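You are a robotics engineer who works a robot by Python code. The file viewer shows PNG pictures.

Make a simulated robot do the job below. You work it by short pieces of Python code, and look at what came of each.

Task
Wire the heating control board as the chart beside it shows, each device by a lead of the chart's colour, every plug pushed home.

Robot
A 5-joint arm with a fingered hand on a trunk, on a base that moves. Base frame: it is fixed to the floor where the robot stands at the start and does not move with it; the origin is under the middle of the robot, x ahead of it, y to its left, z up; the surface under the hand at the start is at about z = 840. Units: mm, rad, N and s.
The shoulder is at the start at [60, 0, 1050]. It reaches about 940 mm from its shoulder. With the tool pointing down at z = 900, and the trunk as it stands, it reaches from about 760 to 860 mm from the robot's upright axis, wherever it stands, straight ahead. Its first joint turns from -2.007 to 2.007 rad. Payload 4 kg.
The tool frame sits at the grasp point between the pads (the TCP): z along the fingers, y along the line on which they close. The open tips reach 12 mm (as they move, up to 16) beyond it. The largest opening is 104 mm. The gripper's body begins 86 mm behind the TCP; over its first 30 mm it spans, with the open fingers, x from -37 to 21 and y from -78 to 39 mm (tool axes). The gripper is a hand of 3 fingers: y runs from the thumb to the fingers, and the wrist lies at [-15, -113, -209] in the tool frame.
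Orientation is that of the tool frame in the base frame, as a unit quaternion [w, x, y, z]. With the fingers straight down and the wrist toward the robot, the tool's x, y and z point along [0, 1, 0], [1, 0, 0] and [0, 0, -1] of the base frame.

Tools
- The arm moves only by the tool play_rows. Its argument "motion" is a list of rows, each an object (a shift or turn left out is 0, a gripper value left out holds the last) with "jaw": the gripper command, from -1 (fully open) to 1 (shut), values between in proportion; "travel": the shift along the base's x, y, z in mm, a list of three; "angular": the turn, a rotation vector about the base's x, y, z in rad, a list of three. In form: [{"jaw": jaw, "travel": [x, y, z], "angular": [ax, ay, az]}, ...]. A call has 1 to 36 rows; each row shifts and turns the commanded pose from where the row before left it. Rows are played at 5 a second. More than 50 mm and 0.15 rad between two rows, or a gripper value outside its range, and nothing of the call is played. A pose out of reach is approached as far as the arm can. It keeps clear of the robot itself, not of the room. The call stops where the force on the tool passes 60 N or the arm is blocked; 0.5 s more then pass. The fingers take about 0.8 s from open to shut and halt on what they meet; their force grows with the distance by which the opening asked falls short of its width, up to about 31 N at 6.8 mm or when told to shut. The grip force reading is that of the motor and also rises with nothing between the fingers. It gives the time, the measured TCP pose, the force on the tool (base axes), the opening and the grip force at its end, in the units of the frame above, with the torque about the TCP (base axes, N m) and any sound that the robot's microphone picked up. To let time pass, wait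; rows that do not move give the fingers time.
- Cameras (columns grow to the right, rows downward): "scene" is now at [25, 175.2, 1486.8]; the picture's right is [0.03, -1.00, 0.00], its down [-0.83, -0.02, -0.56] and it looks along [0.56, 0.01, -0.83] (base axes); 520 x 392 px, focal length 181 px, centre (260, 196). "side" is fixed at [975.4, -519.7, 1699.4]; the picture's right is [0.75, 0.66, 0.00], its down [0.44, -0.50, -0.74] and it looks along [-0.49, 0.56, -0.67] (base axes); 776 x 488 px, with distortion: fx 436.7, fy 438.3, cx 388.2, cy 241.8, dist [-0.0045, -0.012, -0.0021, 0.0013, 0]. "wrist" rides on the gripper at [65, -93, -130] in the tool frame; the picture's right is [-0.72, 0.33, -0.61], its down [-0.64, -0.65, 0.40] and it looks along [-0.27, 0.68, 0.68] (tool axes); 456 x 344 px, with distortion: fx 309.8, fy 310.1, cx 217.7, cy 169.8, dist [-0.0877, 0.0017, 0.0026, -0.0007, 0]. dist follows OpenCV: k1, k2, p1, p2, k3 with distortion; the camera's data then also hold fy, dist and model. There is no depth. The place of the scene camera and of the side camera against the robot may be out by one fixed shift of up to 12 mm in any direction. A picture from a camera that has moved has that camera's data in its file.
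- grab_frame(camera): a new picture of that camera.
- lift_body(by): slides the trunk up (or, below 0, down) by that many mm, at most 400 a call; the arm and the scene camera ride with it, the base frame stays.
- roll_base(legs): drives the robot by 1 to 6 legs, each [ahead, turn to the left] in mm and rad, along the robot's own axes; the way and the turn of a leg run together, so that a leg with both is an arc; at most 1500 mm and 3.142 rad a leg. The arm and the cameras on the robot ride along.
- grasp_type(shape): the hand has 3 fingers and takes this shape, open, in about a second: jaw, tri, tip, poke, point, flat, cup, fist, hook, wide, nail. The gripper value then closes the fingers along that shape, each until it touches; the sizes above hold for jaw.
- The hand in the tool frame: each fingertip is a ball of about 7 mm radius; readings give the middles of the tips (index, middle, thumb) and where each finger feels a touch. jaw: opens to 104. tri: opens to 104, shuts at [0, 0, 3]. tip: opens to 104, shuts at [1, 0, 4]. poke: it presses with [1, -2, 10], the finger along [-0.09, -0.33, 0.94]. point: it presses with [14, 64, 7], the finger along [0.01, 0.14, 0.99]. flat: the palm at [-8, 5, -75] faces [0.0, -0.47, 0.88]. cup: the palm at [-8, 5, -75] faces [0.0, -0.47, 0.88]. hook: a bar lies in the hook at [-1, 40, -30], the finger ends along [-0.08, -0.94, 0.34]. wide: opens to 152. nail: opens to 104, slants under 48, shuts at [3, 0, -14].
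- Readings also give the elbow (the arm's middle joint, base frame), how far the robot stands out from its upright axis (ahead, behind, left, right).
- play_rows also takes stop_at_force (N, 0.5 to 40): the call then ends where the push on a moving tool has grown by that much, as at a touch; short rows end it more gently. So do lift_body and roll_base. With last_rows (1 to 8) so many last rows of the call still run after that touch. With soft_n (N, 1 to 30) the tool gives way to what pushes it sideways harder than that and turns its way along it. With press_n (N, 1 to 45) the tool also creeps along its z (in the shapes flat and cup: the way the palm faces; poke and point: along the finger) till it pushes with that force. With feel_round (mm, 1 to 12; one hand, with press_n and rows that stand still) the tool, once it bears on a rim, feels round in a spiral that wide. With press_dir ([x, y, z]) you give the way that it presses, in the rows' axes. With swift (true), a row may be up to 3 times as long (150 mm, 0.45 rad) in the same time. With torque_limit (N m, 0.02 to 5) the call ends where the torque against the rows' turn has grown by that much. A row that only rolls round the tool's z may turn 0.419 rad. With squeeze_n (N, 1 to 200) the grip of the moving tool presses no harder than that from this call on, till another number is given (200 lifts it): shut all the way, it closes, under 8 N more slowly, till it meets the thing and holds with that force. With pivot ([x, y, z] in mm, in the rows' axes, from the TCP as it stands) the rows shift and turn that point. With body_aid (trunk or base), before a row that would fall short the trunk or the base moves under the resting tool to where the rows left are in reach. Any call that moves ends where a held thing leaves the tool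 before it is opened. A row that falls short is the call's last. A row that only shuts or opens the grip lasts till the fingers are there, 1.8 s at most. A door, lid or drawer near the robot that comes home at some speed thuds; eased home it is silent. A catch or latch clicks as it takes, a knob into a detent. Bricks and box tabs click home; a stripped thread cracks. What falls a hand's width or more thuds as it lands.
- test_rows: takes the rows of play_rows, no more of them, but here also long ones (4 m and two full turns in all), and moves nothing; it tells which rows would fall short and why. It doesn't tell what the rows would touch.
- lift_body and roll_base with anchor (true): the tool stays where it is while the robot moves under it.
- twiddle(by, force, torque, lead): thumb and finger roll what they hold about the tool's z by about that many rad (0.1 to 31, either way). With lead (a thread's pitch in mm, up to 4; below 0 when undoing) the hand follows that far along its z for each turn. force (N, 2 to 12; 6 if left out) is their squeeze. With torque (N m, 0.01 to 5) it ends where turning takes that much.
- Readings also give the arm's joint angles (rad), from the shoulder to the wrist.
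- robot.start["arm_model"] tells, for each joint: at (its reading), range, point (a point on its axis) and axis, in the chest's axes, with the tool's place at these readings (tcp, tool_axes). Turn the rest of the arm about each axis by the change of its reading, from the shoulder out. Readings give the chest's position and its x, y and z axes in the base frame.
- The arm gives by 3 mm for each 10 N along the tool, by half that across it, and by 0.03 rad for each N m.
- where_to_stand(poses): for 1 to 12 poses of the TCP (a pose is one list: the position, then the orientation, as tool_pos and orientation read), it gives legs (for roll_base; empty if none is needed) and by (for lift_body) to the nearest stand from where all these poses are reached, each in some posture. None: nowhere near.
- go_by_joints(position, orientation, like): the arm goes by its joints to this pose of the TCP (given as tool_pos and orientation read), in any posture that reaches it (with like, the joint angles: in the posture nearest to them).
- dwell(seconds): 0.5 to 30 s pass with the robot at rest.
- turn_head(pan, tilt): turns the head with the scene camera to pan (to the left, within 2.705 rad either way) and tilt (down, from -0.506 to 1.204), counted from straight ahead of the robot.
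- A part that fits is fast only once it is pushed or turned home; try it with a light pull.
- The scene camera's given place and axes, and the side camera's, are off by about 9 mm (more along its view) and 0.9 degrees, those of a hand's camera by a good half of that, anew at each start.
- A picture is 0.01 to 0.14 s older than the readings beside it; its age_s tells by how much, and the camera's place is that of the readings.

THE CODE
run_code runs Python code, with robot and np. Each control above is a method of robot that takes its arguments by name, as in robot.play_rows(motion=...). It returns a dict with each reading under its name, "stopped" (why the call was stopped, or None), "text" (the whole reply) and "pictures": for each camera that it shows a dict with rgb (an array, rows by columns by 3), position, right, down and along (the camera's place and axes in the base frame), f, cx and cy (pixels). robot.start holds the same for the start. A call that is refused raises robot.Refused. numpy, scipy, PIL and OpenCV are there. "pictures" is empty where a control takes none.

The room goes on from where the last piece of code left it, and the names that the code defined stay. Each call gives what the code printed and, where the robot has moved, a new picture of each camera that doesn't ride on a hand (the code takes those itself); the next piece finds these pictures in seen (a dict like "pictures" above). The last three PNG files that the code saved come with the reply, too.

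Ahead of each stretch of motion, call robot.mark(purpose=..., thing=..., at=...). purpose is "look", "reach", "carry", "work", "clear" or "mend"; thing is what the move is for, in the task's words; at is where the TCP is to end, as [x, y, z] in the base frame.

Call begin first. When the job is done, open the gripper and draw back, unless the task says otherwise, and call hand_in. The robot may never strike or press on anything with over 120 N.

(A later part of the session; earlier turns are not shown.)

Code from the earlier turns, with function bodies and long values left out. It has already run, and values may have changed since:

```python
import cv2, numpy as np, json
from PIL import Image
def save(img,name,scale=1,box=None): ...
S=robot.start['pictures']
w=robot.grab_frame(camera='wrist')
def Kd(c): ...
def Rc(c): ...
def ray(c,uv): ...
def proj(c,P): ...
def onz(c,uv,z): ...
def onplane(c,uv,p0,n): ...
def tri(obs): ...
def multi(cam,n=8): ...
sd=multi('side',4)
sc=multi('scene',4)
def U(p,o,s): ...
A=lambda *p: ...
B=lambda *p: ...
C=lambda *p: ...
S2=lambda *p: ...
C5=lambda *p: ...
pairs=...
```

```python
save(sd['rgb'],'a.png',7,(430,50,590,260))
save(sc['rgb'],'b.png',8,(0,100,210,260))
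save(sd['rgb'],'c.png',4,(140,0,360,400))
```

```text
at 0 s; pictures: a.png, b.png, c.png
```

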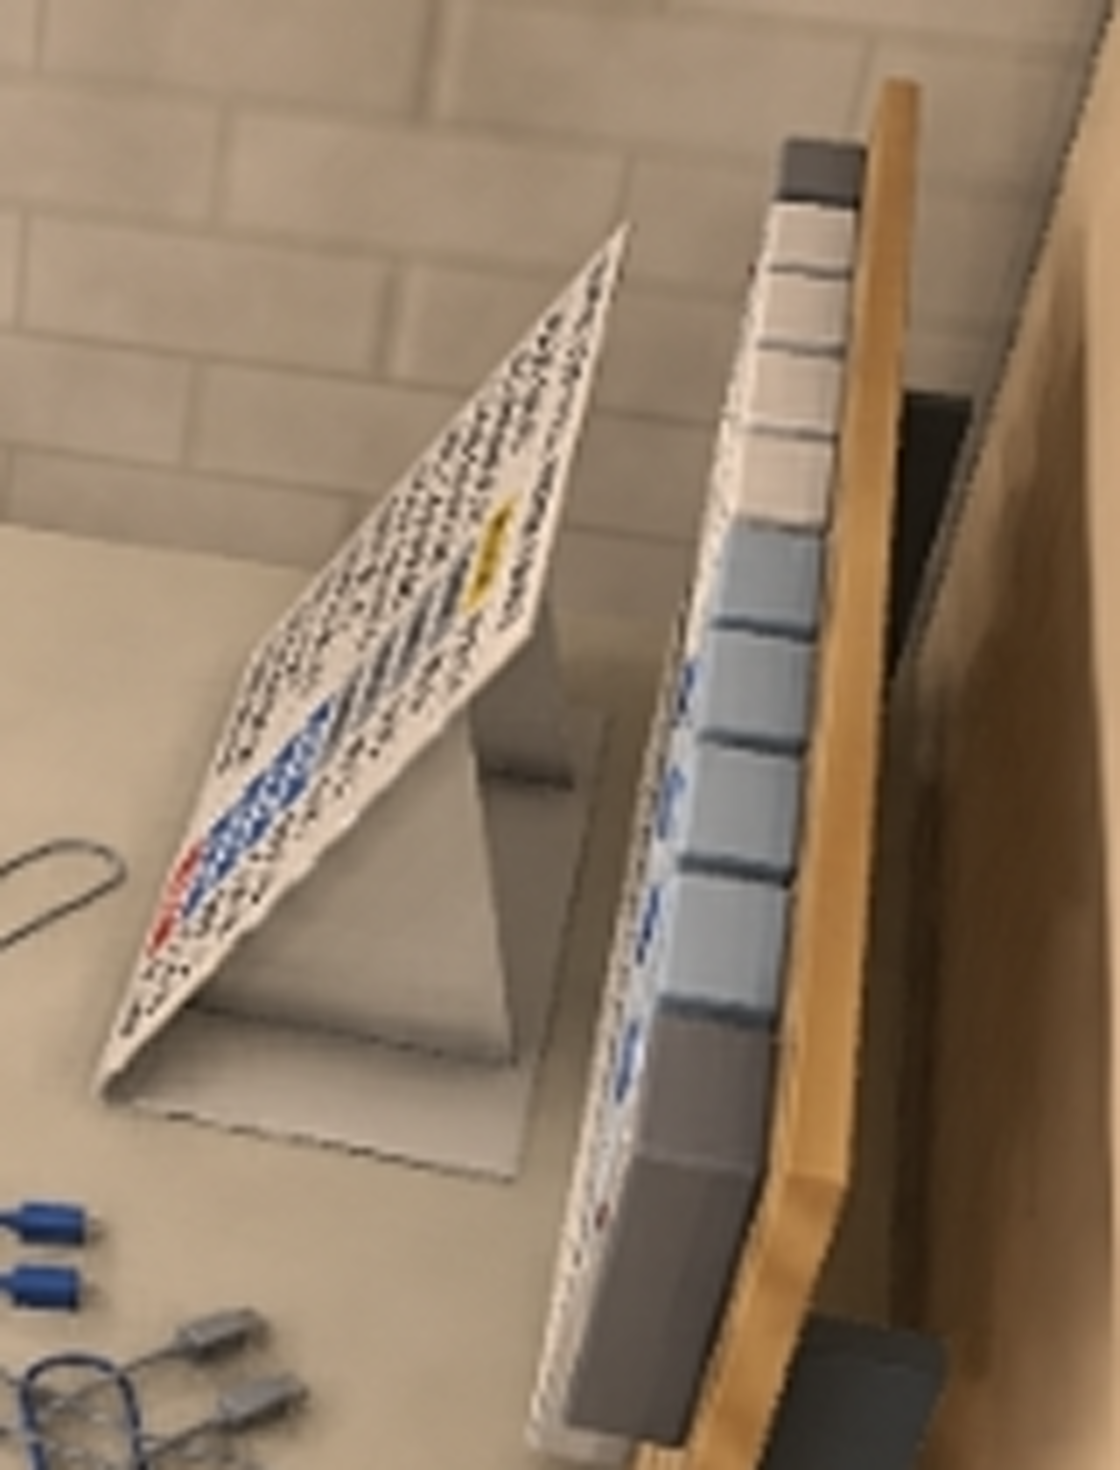

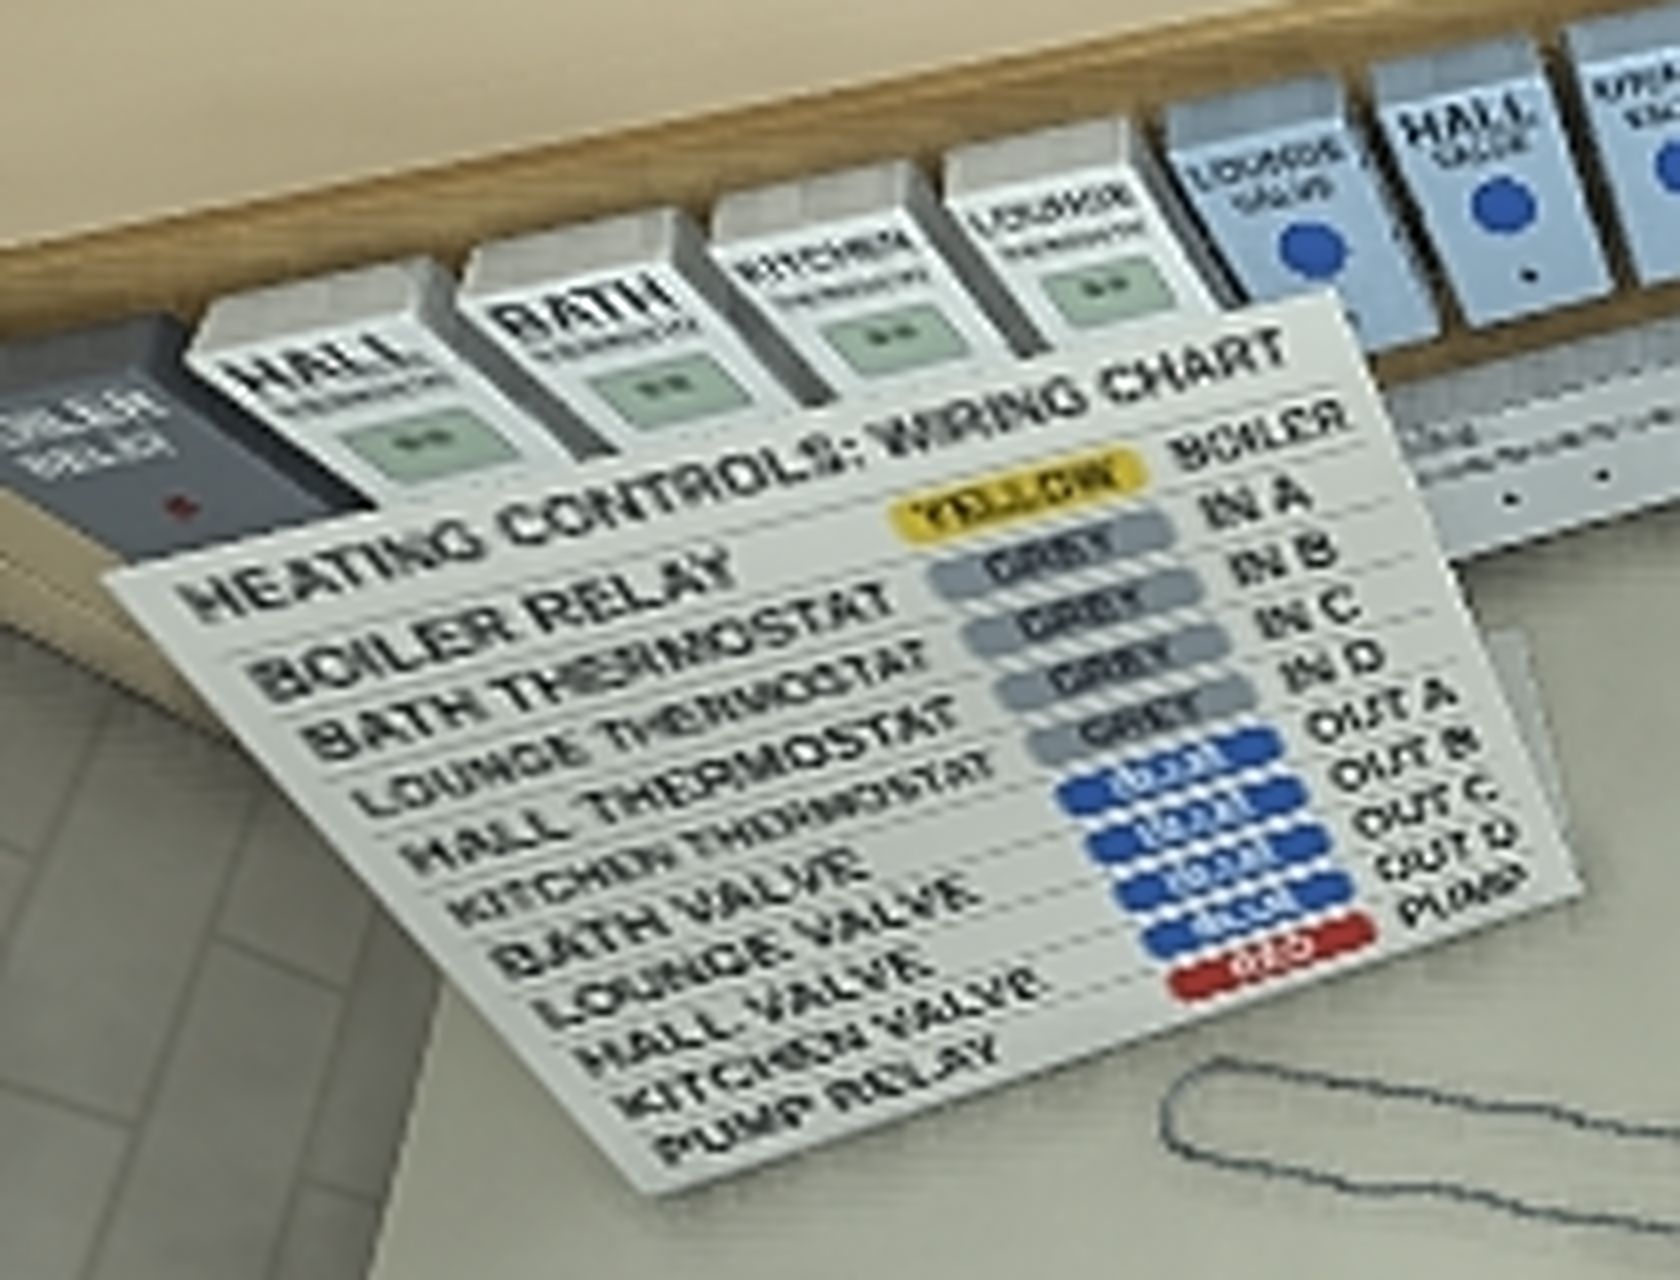

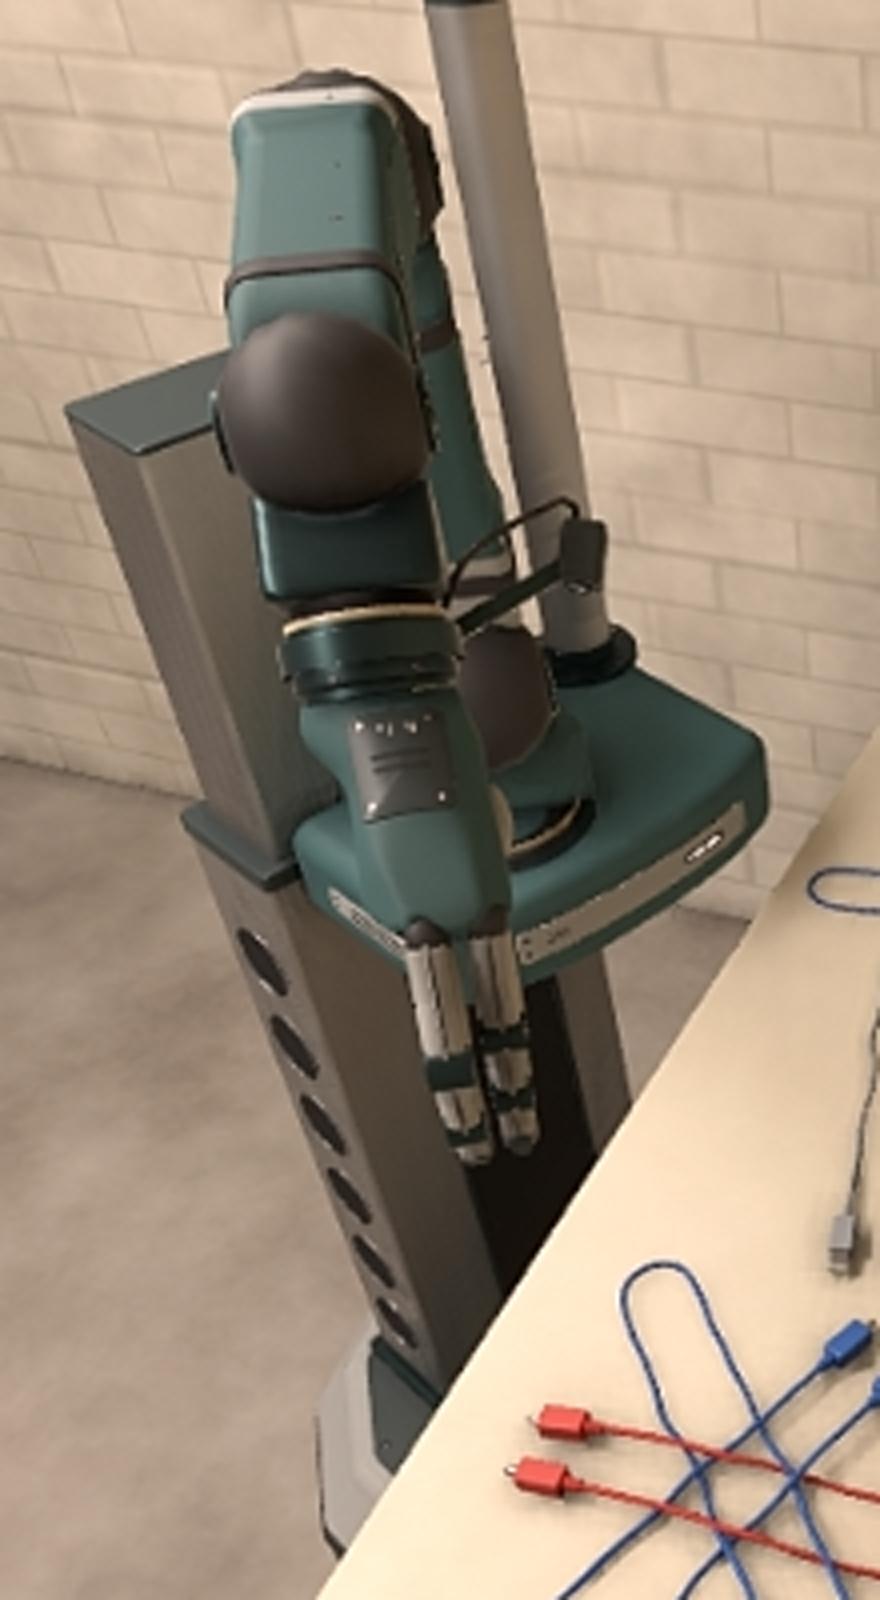

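```python
A7=lambda *p:U(p,(430,50),7); C8=lambda *p:U(p,(0,100),8); B4=lambda *p:U(p,(140,0),4)
ang=np.arctan2(.41,.912); N0=np.array([np.cos(ang),np.sin(ang),0]); U0=np.array([-N0[1],N0[0],0])
nb=lambda P:np.array([P@N0,P@U0,P[2]]).round(0)
pairs2={'chTR':(A7(530,635),C8(1335,290)),'chTL':(A7(625,225),C8(103,572)),'chBL':(A7(248,660),C8(648,1192)),'chBR':(A7(97,1090),C8(1582,888)),
'chbaseR':(A7(515,1178),C8(1520,632)),'boilerTRf':(A7(778,197),C8(140,372)),'hallTLf':(A7(772,203),C8(185,358)),'loungeV_TLf':(A7(725,530),C8(1168,152)),'pumpTRfront':(B(1140,390),C5(1298,125)),'pumpBRfront':(B(1085,625),C5(1298,265)),'hubBR':(B(1055,640),C(612,215)),'boardBR':(B(1090,1010),C(792,170)),'boardTR':(B(1280,410),C5(1312,65))}
for k,(a,b) in pairs2.items():
    P,e=tri([(sd,a),(sc,b)]); print(k,P.round(0),nb(P),e)
for k,p in {'baseL':A7(608,712),'gusR_back':A7(515,1062),'gusL_back':A7(572,782),'gusRfront':A7(195,1005)}.items(): print(k,nb(onz(sd,p,848)))
for k,p in {'pump':C5(1262,249),'bathV':C5(1166,272),'kitV':C5(1063,297),'hallV':C5(955,322),'hub10':C5(1111,417),'hub9':C5(1057,432),'hub8':C5(1001,447),'hub7':C5(944,461)}.items():
    print(k,nb(onplane(sc,p,N0*729,N0)))
for k,(a,b) in pairs.items():
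    if len(k)<=3: print(k,nb(tri([(sd,a),(sc,b)])[0]))
for n,uv in {'tabFR':S2(397,870),'tabFL':S2(797,242),'tabback':S2(1090,970),'tabback2':S2(1108,620)}.items(): print(n,nb(onz(sd,uv,845)))
# robot plate
for k,p in {'plateFL_top':B4(762,740),'plateFL_bot':B4(768,815)}.items(): print(k,[onz(sd,p,z).round() for z in (850,880,910,940)])
print('plate sc',[onz(sc,(256,273),z).round() for z in (880,910,940)])
```

```text
chTR [ 509.  493. 1108.] [ 666.  241. 1108.] [array([-0.1,  0.1]), array([-0.1, -0.1])]
chTL [ 343.  867. 1112.] [ 669.  650. 1112.] [array([-0.1,  0.1]), array([-0.2, -0.1])]
chBL [208. 803. 859.] [519. 647. 859.] [array([ 0.7, -0.8]), array([1.2, 0.6])]
chBR [373. 433. 856.] [518. 242. 856.] [array([ 0.4, -0.3]), array([0.3, 0.2])]
chbaseR [544. 511. 847.] [706. 243. 847.] [array([-0.1,  0.1]), array([-0., -0.])]
boilerTRf [ 412.  876. 1141.] [ 735.  630. 1141.] [array([-0.1,  0.1]), array([-0.2, -0.1])]
hallTLf [ 416.  860. 1144.] [ 732.  614. 1144.] [array([-0.1,  0.2]), array([-0.2, -0.1])]
loungeV_TLf [ 550.  559. 1142.] [ 731.  284. 1142.] [array([ 0.1, -0.1]), array([0.1, 0.1])]
pumpTRfront [ 712.  194. 1139.] [ 729. -115. 1139.] [array([ 1., -1.]), array([0.5, 0.7])]
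pumpBRfront [ 712.  196. 1024.] [ 730. -113. 1024.] [array([ 0.3, -0.2]), array([0.1, 0.1])]
hubBR [654. 324. 888.] [729.  27. 888.] [array([ 0.5, -0.4]), array([0.3, 0.3])]
boardBR [759. 185. 845.] [ 768. -142.  845.] [array([ 0.5, -0.3]), array([0.2, 0.2])]
boardTR [ 761.  186. 1160.] [ 771. -142. 1160.] [array([ 0.4, -0.4]), array([0.2, 0.3])]
baseL [711. 661. 848.]
gusR_back [697. 328. 848.]
gusL_back [699. 583. 848.]
gusRfront [547. 329. 848.]
pump [ 729.  -80. 1049.]
bathV [ 729.    2. 1049.]
kitV [ 729.   86. 1049.]
hallV [ 729.  169. 1050.]
hub10 [729.  70. 920.]
hub9 [729. 120. 920.]
hub8 [729. 170. 921.]
hub7 [729. 219. 923.]
y1 [ 585. -459.  850.]
y2 [ 621. -481.  851.]
r1 [ 285. -409.  855.]
r2 [ 287. -442.  852.]
bA1 [ 417. -308.  852.]
bA2 [ 453. -326.  854.]
bB1 [ 463. -514.  852.]
bB2 [ 493. -485.  853.]
bC1 [ 619. -210.  853.]
bC2 [ 659. -195.  853.]
bD1 [520. 145. 855.]
bD2 [526. 104. 856.]
gA1 [314. 209. 859.]
gA2 [350. 188. 858.]
gB1 [ 385. -236.  856.]
gB2 [ 425. -225.  854.]
gC1 [447.  56. 862.]
gC2 [439.  19. 858.]
gD1 [600.  93. 857.]
gD2 [622.  56. 857.]
tabFR [ 206. -619.  845.]
tabFL [213. 774. 845.]
tabback [ 862. -511.  845.]
tabback2 [866. -86. 845.]
plateFL_top [array([ 12., 277., 850.]), array([ 46., 249., 880.]), array([ 80., 221., 910.]), array([114., 193., 940.])]
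plateFL_bot [array([ 93., 208., 850.]), array([124., 182., 880.]), array([155., 157., 910.]), array([186., 131., 940.])]
plate sc [array([142., 191., 880.]), array([136., 190., 910.]), array([131., 189., 940.])]
at 0 s; pictures: none, as the robot has not moved
```

```python
for k,p in {'wall1':B4(660,897),'wall2':B4(750,918),'wall3':B4(0,752),'wall4':B4(170,790),'corner':S2(95,340)}.items(): print(k,nb(onz(sd,p,0)))
save(sc['rgb'],'a.png',3)
from scipy.spatial.transform import Rotation as Rot
am=robot.start['arm_model']
AT=np.array(am['at']);PT=np.array(am['point']);AX=np.array(am['axis']);RNG=np.array(am['range'])
T0p=np.array(am['tcp']);T0R=np.array(am['tool_axes']).T
u_,s_,vt_=np.linalg.svd(T0R);T0R=u_@vt_
JI=[0,1,3,5,6]
def fk_chest(q,pts=False):
    R=np.eye(3);t=np.zeros(3);out=[]
    for i in JI:
        out.append(R@PT[i]+t)
        Ri=Rot.from_rotvec(AX[i]/np.linalg.norm(AX[i])*(q[i]-AT[i])).as_matrix()
        t=R@(PT[i]-Ri@PT[i])+t;R=R@Ri
    if pts: return R@T0p+t,R@T0R,np.array(out)
    return R@T0p+t,R@T0R
print(fk_chest(robot.start['joint angles']))
print('roll axis in tool',T0R.T@AX[6],'pt',T0R.T@(PT[6]-T0p),'wrist pitch pt',T0R.T@(PT[5]-T0p))
q0=np.zeros(7);print(fk_chest(q0,True))
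print([m for m in dir(robot) if not m.startswith('_')])
```

```text
wall1 [-415.  938.    0.]
wall2 [-265.  933.   -0.]
wall3 [-1650.   957.     0.]
wall4 [-1305.   950.     0.]
corner [-2452.   942.     0.]
(array([ 488.898, -265.523,  153.957]), array([[ 0.56 ,  0.828,  0.006],
       [ 0.828, -0.56 ,  0.005],
       [ 0.007,  0.002, -1.   ]]))
roll axis in tool [0.    0.602 0.799] pt [ -15.111  -71.313 -153.312] wrist pitch pt [ -15.078 -113.533 -209.207]
(array([ 95.255,  15.054, 929.355]), array([[ 0.   , -0.799,  0.602],
       [ 1.   ,  0.   ,  0.   ],
       [-0.   ,  0.602,  0.799]]), array([[ 60.   ,   0.   , -99.9  ],
       [ 60.   ,   0.   ,   0.1  ],
       [ 97.425,  -0.   , 339.405],
       [ 60.032,  -0.034, 693.949],
       [ 59.949,  -0.064, 763.997]]))
['Refused', 'start']
at 0 s; pictures: a.png
```

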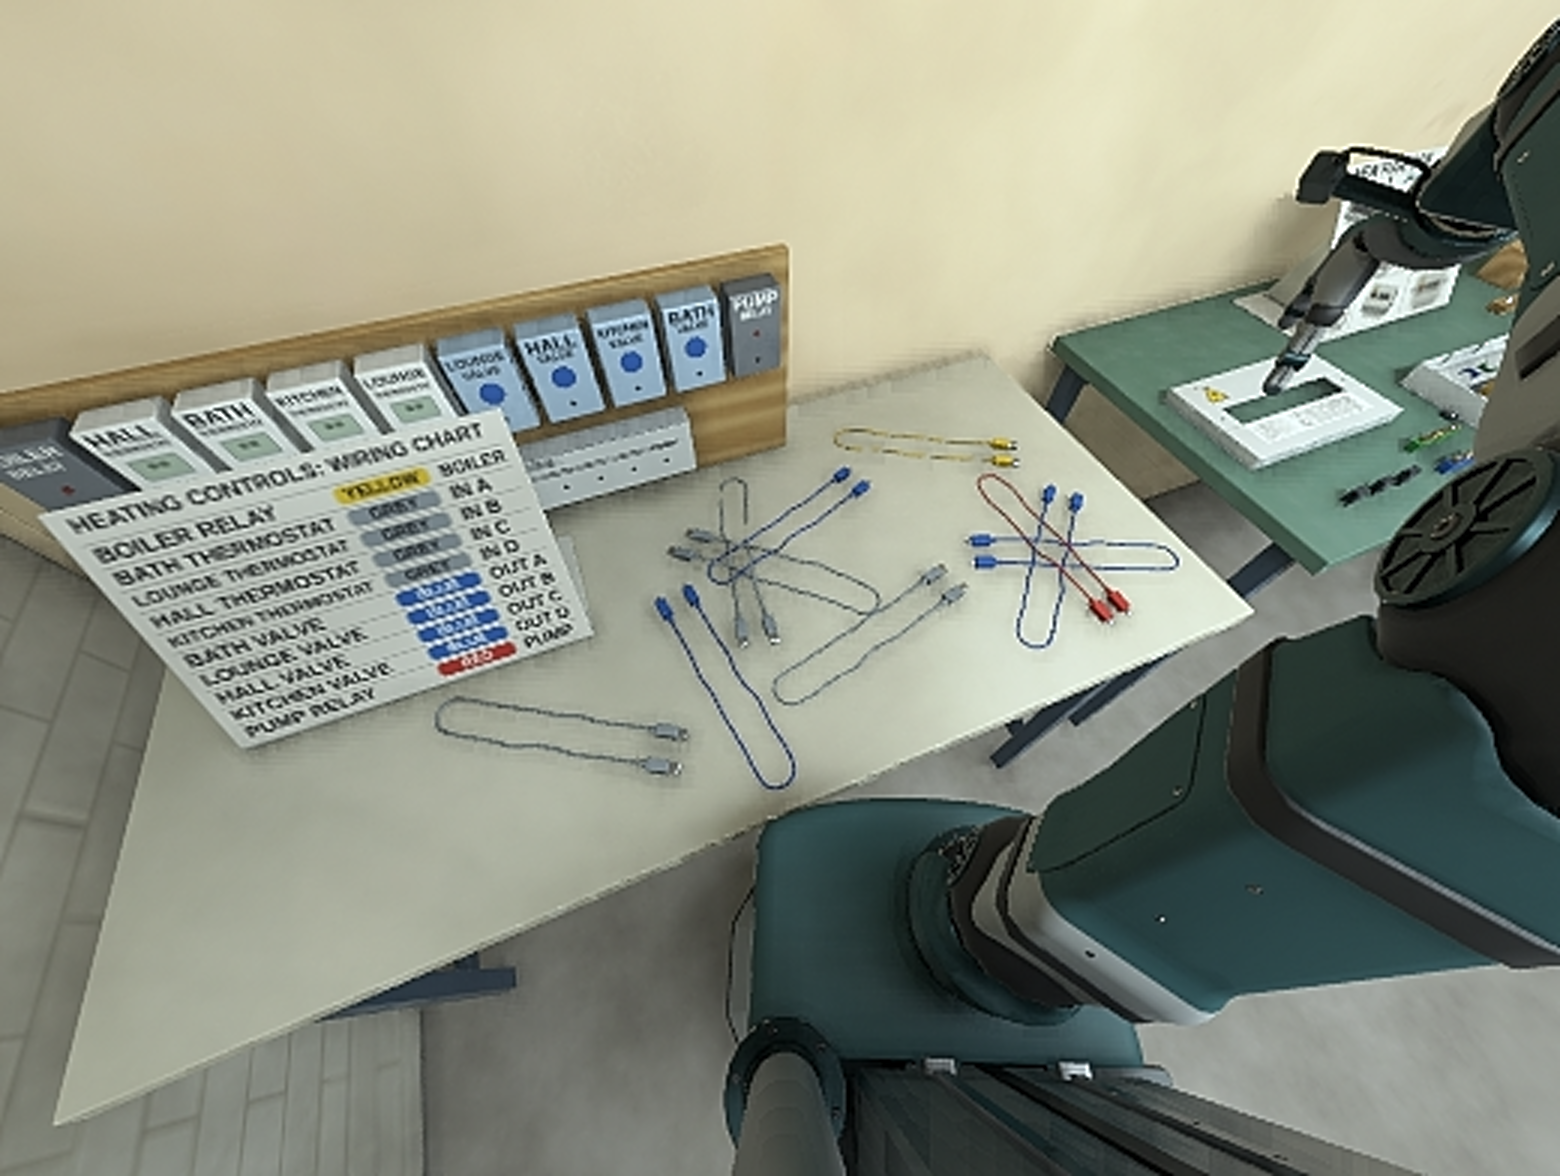

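```python
C3=lambda *p:U(p,(0,0),3)
for k,p in {'plateRL':C3(750,1040),'plateRR':C3(1140,1060),'colL':C3(845,1065),'colR':C3(1170,1075),'plateFL':C3(765,825),'plateFmid':C3(900,797),'pole':C3(790,1090)}.items(): print(k,[onz(sc,p,z).round() for z in (900,930)])
for k,p in {'footL_front':C3(515,985),'footL2':C3(440,975),'footR_front':C3(997,762),'footR2':C3(1030,725),'leg2':C3(1075,720),'wall':C3(422,1020),'wallb':C3(420,1170)}.items(): print(k,nb(onz(sc,p,20)))
for k,p in {'lowFR':B4(265,888),'lowRR':B4(183,820),'upFR':B4(140,452),'upRR':B4(65,410)}.items(): print(k,[onplane(sd,p,[0,y,0],[0,1,0]).round() for y in (-130,-160,-190)])
for k,p in {'plateFRtop':B4(300,850),'platefront_top':B4(520,915),'platefront_bot':B4(530,985)}.items(): print(k,[onplane(sd,p,[x,0,0],[1,0,0]).round() for x in (130,150,170)])
print('legR',[nb(onz(sd,S2(500,925),z)) for z in (800,700)],[nb(onz(sd,S2(545,975),z)) for z in (800,700,600)])
for k,p in {'gAloop':C(92,715),'bDloop':C(775,857),'gBloop':C(775,670),'yloop':C(890,160),'gCloop':C(685,237),'gDloop':C(975,490),'bCloop':C(645,435),'rloop':C(1185,232),'bAloop':C(1577,400),'bBloop':C(1293,575)}.items(): print(k,nb(onz(sc,p,849)))
```

```text
plateRL [array([-34., 200., 900.]), array([-31., 198., 930.])]
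plateRR [array([ -39., -122.,  900.]), array([ -35., -107.,  930.])]
colL [array([-48., 121., 900.]), array([-44., 124., 930.])]
colR [array([ -47., -143.,  900.]), array([ -44., -127.,  930.])]
plateFL [array([133., 194., 900.]), array([128., 193., 930.])]
plateFmid [array([164.,  55., 900.]), array([157.,  62., 930.])]
pole [array([-64., 166., 900.]), array([-60., 166., 930.])]
footL_front [269. 706.  20.]
footL2 [351. 856.  20.]
footR_front [ 268. -551.   20.]
footR2 [ 318. -697.   20.]
leg2 [ 281. -822.   20.]
wall [284. 897.  20.]
wallb [ 48. 910.  20.]
lowFR [array([ -79., -130.,  889.]), array([   2., -160.,  951.]), array([  83., -190., 1014.])]
lowRR [array([-191., -130.,  895.]), array([-102., -160.,  957.]), array([ -12., -190., 1019.])]
upFR [array([ -33., -130., 1242.]), array([  44., -160., 1277.]), array([ 122., -190., 1312.])]
upRR [array([-125., -130., 1240.]), array([ -41., -160., 1275.]), array([  44., -190., 1311.])]
plateFRtop [array([ 130., -180., 1062.]), array([ 150., -188., 1077.]), array([ 170., -196., 1092.])]
platefront_top [array([130., -49., 929.]), array([150., -60., 947.]), array([170., -72., 966.])]
platefront_bot [array([130., -54., 868.]), array([150., -65., 888.]), array([170., -76., 907.])]
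legR [array([ 311., -622.,  800.]), array([ 271., -594.,  700.])] [array([ 376., -650.,  800.]), array([ 343., -625.,  700.]), array([ 309., -600.,  600.])]
gAloop [480. 446. 849.]
bDloop [241.  93. 849.]
gBloop [346.  49. 849.]
yloop [ 745. -224.  849.]
gCloop [725. -27. 849.]
gDloop [ 416. -130.  849.]
bCloop [549.  67. 849.]
rloop [ 572. -410.  849.]
bAloop [ 314. -576.  849.]
bBloop [ 276. -292.  849.]
at 0 s; pictures: none, as the robot has not moved
```

```python
def quatR(q): return Rot.from_quat([q[1],q[2],q[3],q[0]]).as_matrix()
def Rquat(R):
    x=Rot.from_matrix(R).as_quat(); return [float(x[3]),float(x[0]),float(x[1]),float(x[2])]
st=robot.start
def tipsW(r): return np.array(r['tool_pos'])+np.array(r['fingertips'])@quatR(r['orientation']).T
def overlay(c,pts,name,scale,box=None,rad=None,lines=None):
    im=c['rgb']
    if box is None: box=(0,0,im.shape[1],im.shape[0])
    im=cv2.resize(im[box[1]:box[3],box[0]:box[2]],None,fx=scale,fy=scale,interpolation=cv2.INTER_CUBIC).copy()
    f=lambda P:(proj(c,P)-np.array(box[:2])+.5)*scale-.5
    if pts is not None and len(pts):
      for P in np.array(pts).reshape(-1,3):
        uv=f(P)[0]; d=(P-c['position'])@c['along']
        r=int(rad*c['f']/d*scale) if rad else 3
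        cv2.circle(im,(int(round(uv[0])),int(round(uv[1]))),r,(255,0,255),1,cv2.LINE_AA)
    for L in (lines or []):
        uv=f(np.array(L)); cv2.polylines(im,[np.round(uv*16).astype(np.int32)],False,(0,255,0),1,cv2.LINE_AA,4)
    if name: Image.fromarray(im).save(name)
    return im
tp=tipsW(st); print(tp)
wr0=multi('wrist',3)
overlay(sd,tp,'a.png',12,(230,240,300,310),7)
overlay(sc,tp,'b.png',12,(400,70,470,150),7)
overlay(wr0,tp,'c.png',3,None,7)
```

```text
[[ 539.576 -292.044 1200.1  ]
 [ 531.525 -306.992 1199.077]
 [ 440.102 -232.072 1201.34 ]]
at 0 s; pictures: a.png, b.png, c.png
```

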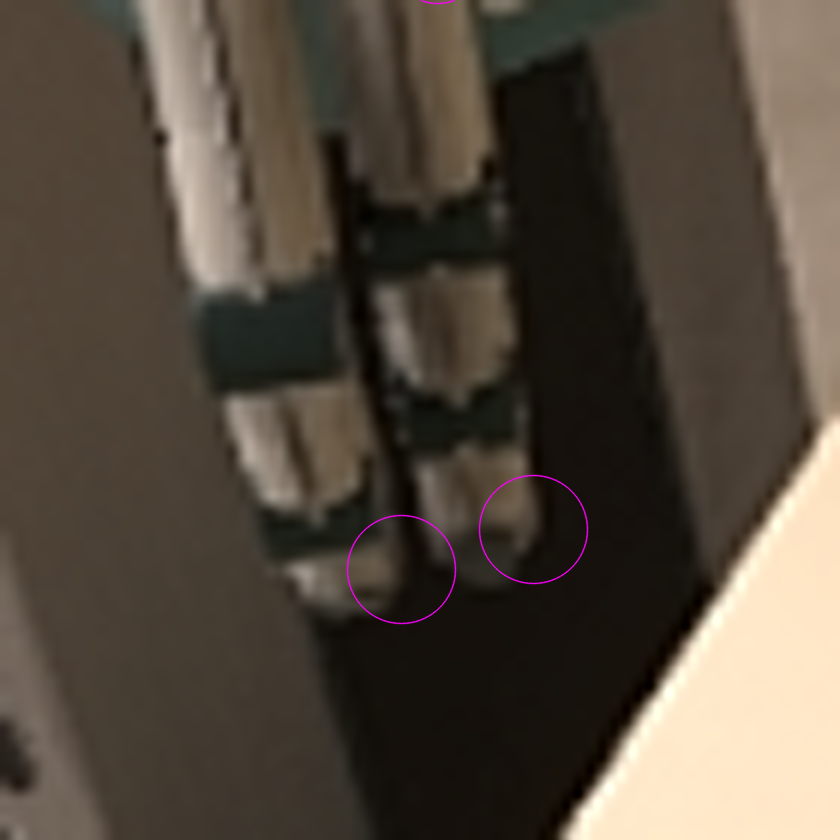

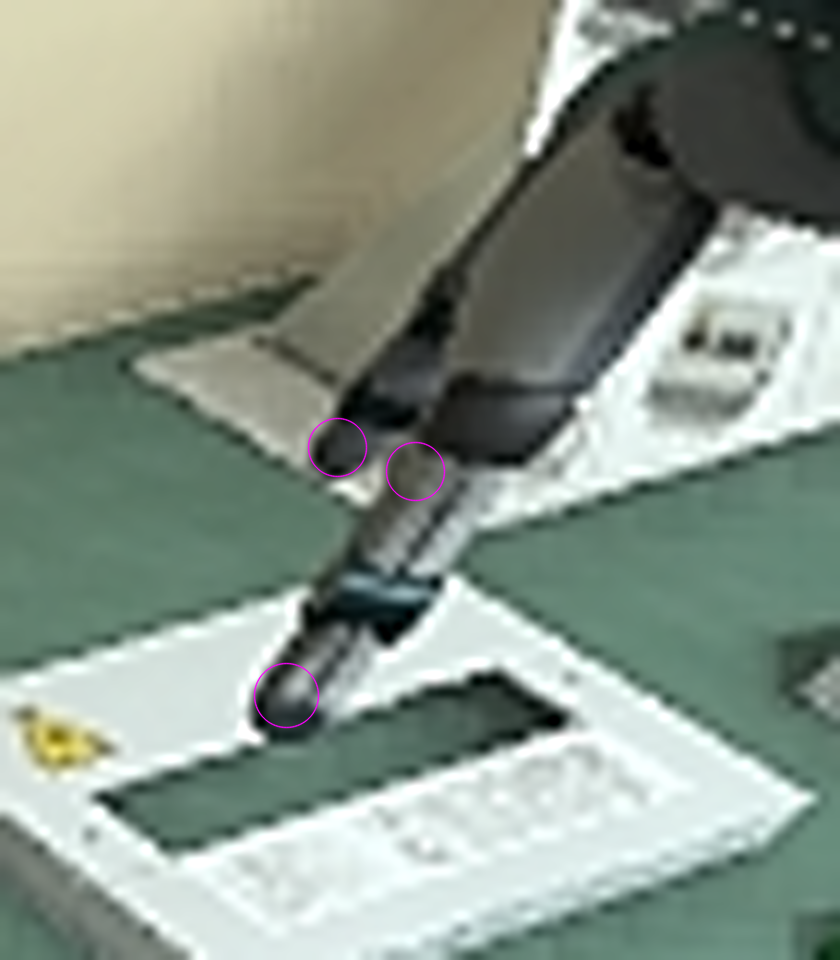

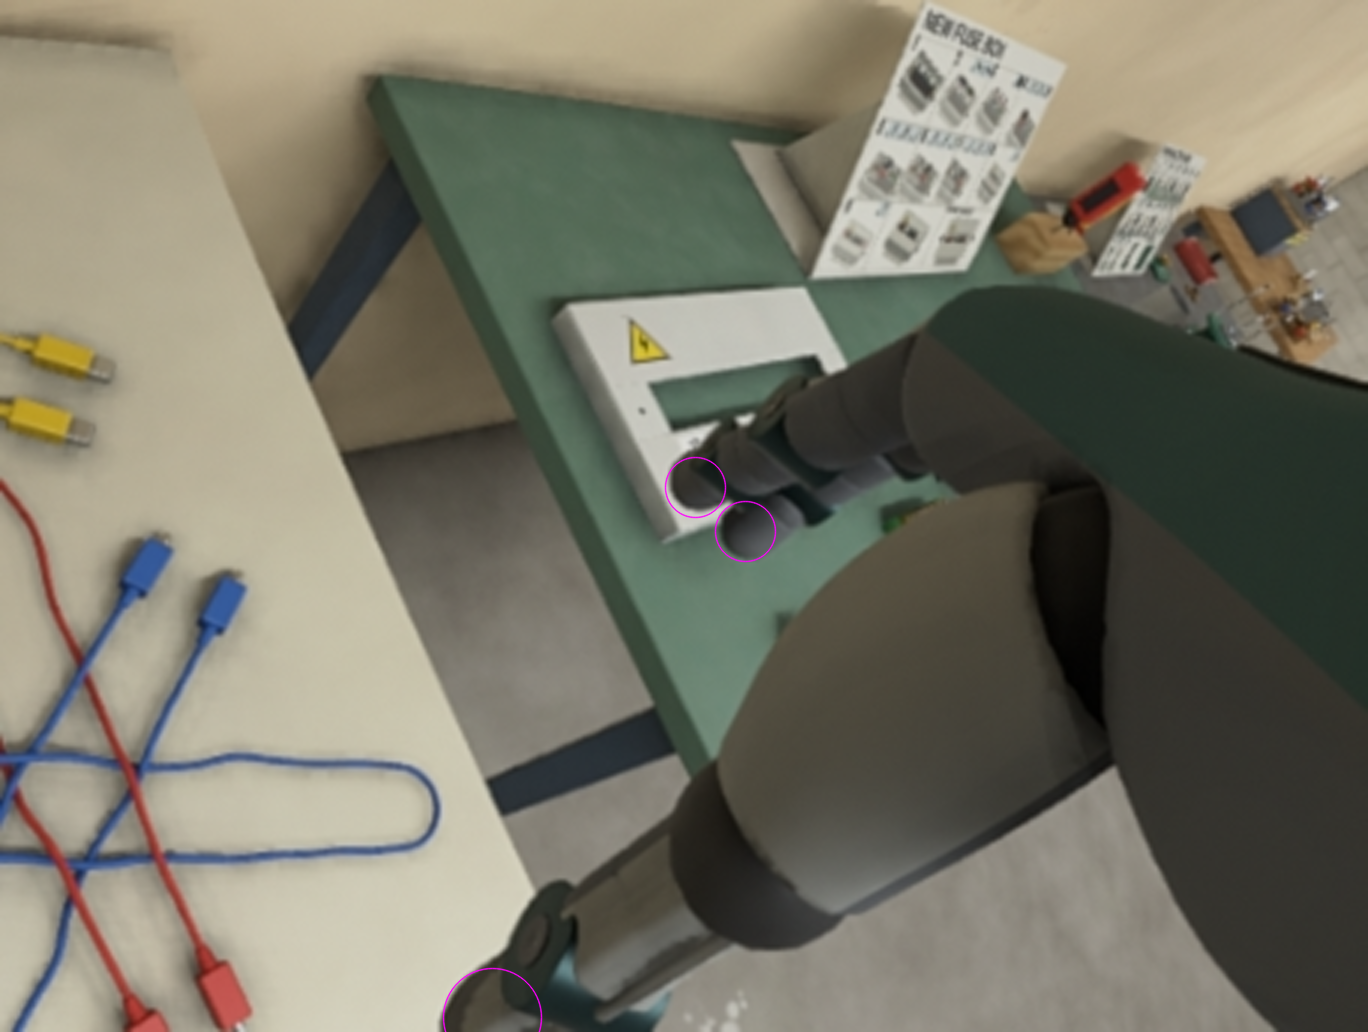

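```python
import pickle, math
d2r=np.pi/180
Rz=lambda a:Rot.from_rotvec([0,0,a]).as_matrix()
Ry=lambda a:Rot.from_rotvec([0,a,0]).as_matrix()
Rx=lambda a:Rot.from_rotvec([a,0,0]).as_matrix()
EZ=np.array([0,0,1.])
W_=lambda n,u,z=0:N0*n+U0*u+EZ*z
NB=lambda P:np.array([np.dot(P,N0),np.dot(P,U0),P[2]])
wrap=lambda a:(a+np.pi)%(2*np.pi)-np.pi
class G: pass
g=G(); g.r=robot.start; g.jaw=-1.0; g.log=[]; g.pics=[]
def upd(r,show=True):
    g.r=r; g.log.append({k:v for k,v in r.items() if k!='pictures'})
    if show: status()
    return r
def chest(r=None):
    r=r or g.r; c=np.array(r['chest position']); ax=np.array(r['chest axes'])
    return c,math.atan2(ax[0][1]-ax[1][0],ax[0][0]+ax[1][1])
def status():
    r=g.r;c,h=chest()
    F=np.array(r['contact_force'])
    print('t',r['time_s'],'stop:',r['stopped'],'| tcp nuz',NB(np.array(r['tool_pos'])).round(1),'F nuz',NB(F).round(1),'w',r['grip_width'],'gf',r['gripper_force'],'| base',NB(c).round(1),round((h-ang)/d2r,1),'q',np.array(r['joint angles'])[JI])
    known=('time_s','tool_pos','orientation','contact_force','torque','grip_width','gripper_force','shape','fingertips','joint angles','elbow','trunk travel','robot x','stands out','chest p','chest a','head pan')
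    ex=[l for l in r['text'].split('\n') if not l.startswith(known)]
    if ex: print('   >>',' | '.join(ex))
def snap(cam,n=2):
    c=multi(cam,n); c['cam']=cam; c['r']={k:v for k,v in g.r.items() if k!='pictures'}; c['id']=len(g.pics); g.pics.append(c); return c
for c_,nm in ((sc,'scene'),(sd,'side'),(wr0,'wrist')):
    c_['cam']=nm;c_['r']={k:v for k,v in robot.start.items() if k!='pictures'};c_['id']=len(g.pics);g.pics.append(c_)
def mark(p,t,at): robot.mark(purpose=p,thing=t,at=[float(round(x,1)) for x in at])
mark('reach','wiring chart',W_(660,446,1085))
upd(robot.lift_body(by=80))
upd(robot.roll_base(legs=[[0,1.518],[186,0]]))
upd(robot.turn_head(pan=-0.95,tilt=0.85))
print(g.r['text'])
sc1=snap('scene');w1=snap('wrist');sd1=snap('side')
save(sc1['rgb'],'a.png',3);save(w1['rgb'],'b.png',3)
```

```text
t 1.5 stop: None | tcp nuz [ 338.3 -441.9 1282.2] F nuz [-1.  -0.3  0.2] w 103.3 gf 0.1 | base [   0.1    0.7 1129.7] -24.2 q [ 0.583 -0.007  1.621  0.883  0.014]
t 7.1 stop: None | tcp nuz [ 535.1  491.3 1281.1] F nuz [-0.4 -0.1 -0.7] w 103.3 gf 0.0 | base [  81.8  168.1 1129. ] 64.0 q [ 0.585 -0.009  1.621  0.883  0.012]
t 8.7 stop: None | tcp nuz [ 534.4  489.  1282.3] F nuz [0.1 0.2 0.3] w 103.3 gf 0.0 | base [  80.9  166.3 1128.6] 64.0 q [ 0.585 -0.009  1.621  0.883  0.012]
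time_s: 8.7
tool_pos: [286.9, 665.1, 1282.3]
orientation: [-0.003, 0.308, 0.951, 0.002]
contact_force: [0.0, 0.2, 0.3]
torque: [-0.01, -0.02, -0.01]
grip_width: 103.3
gripper_force: 0.0
shape: jaw
fingertips: [[5.7, 57.3, 2.7], [-11.2, 59.0, 3.6], [-0.3, -58.7, 1.5]]
joint angles: [0.585, -0.009, 0.0, 1.621, 0.0, 0.883, 0.012]
elbow: [27.8, 275.6, 1469.3]
trunk travel left (down, up): [-642.0, 348.0]
robot x, y, heading: [5.3, 187.1, 1.54]
stands out: [552.0, 286.0, 326.0, 326.0]
chest position: [5.6, 184.9, 1128.6]
chest axes: [[0.0315, 0.9995, 0.0], [-0.9995, 0.0315, 0.0], [0.0, 0.0, 1.0]]
head pan, tilt: [-0.948, 0.852]
at 9 s; pictures: scene, side, a.png, b.png
```

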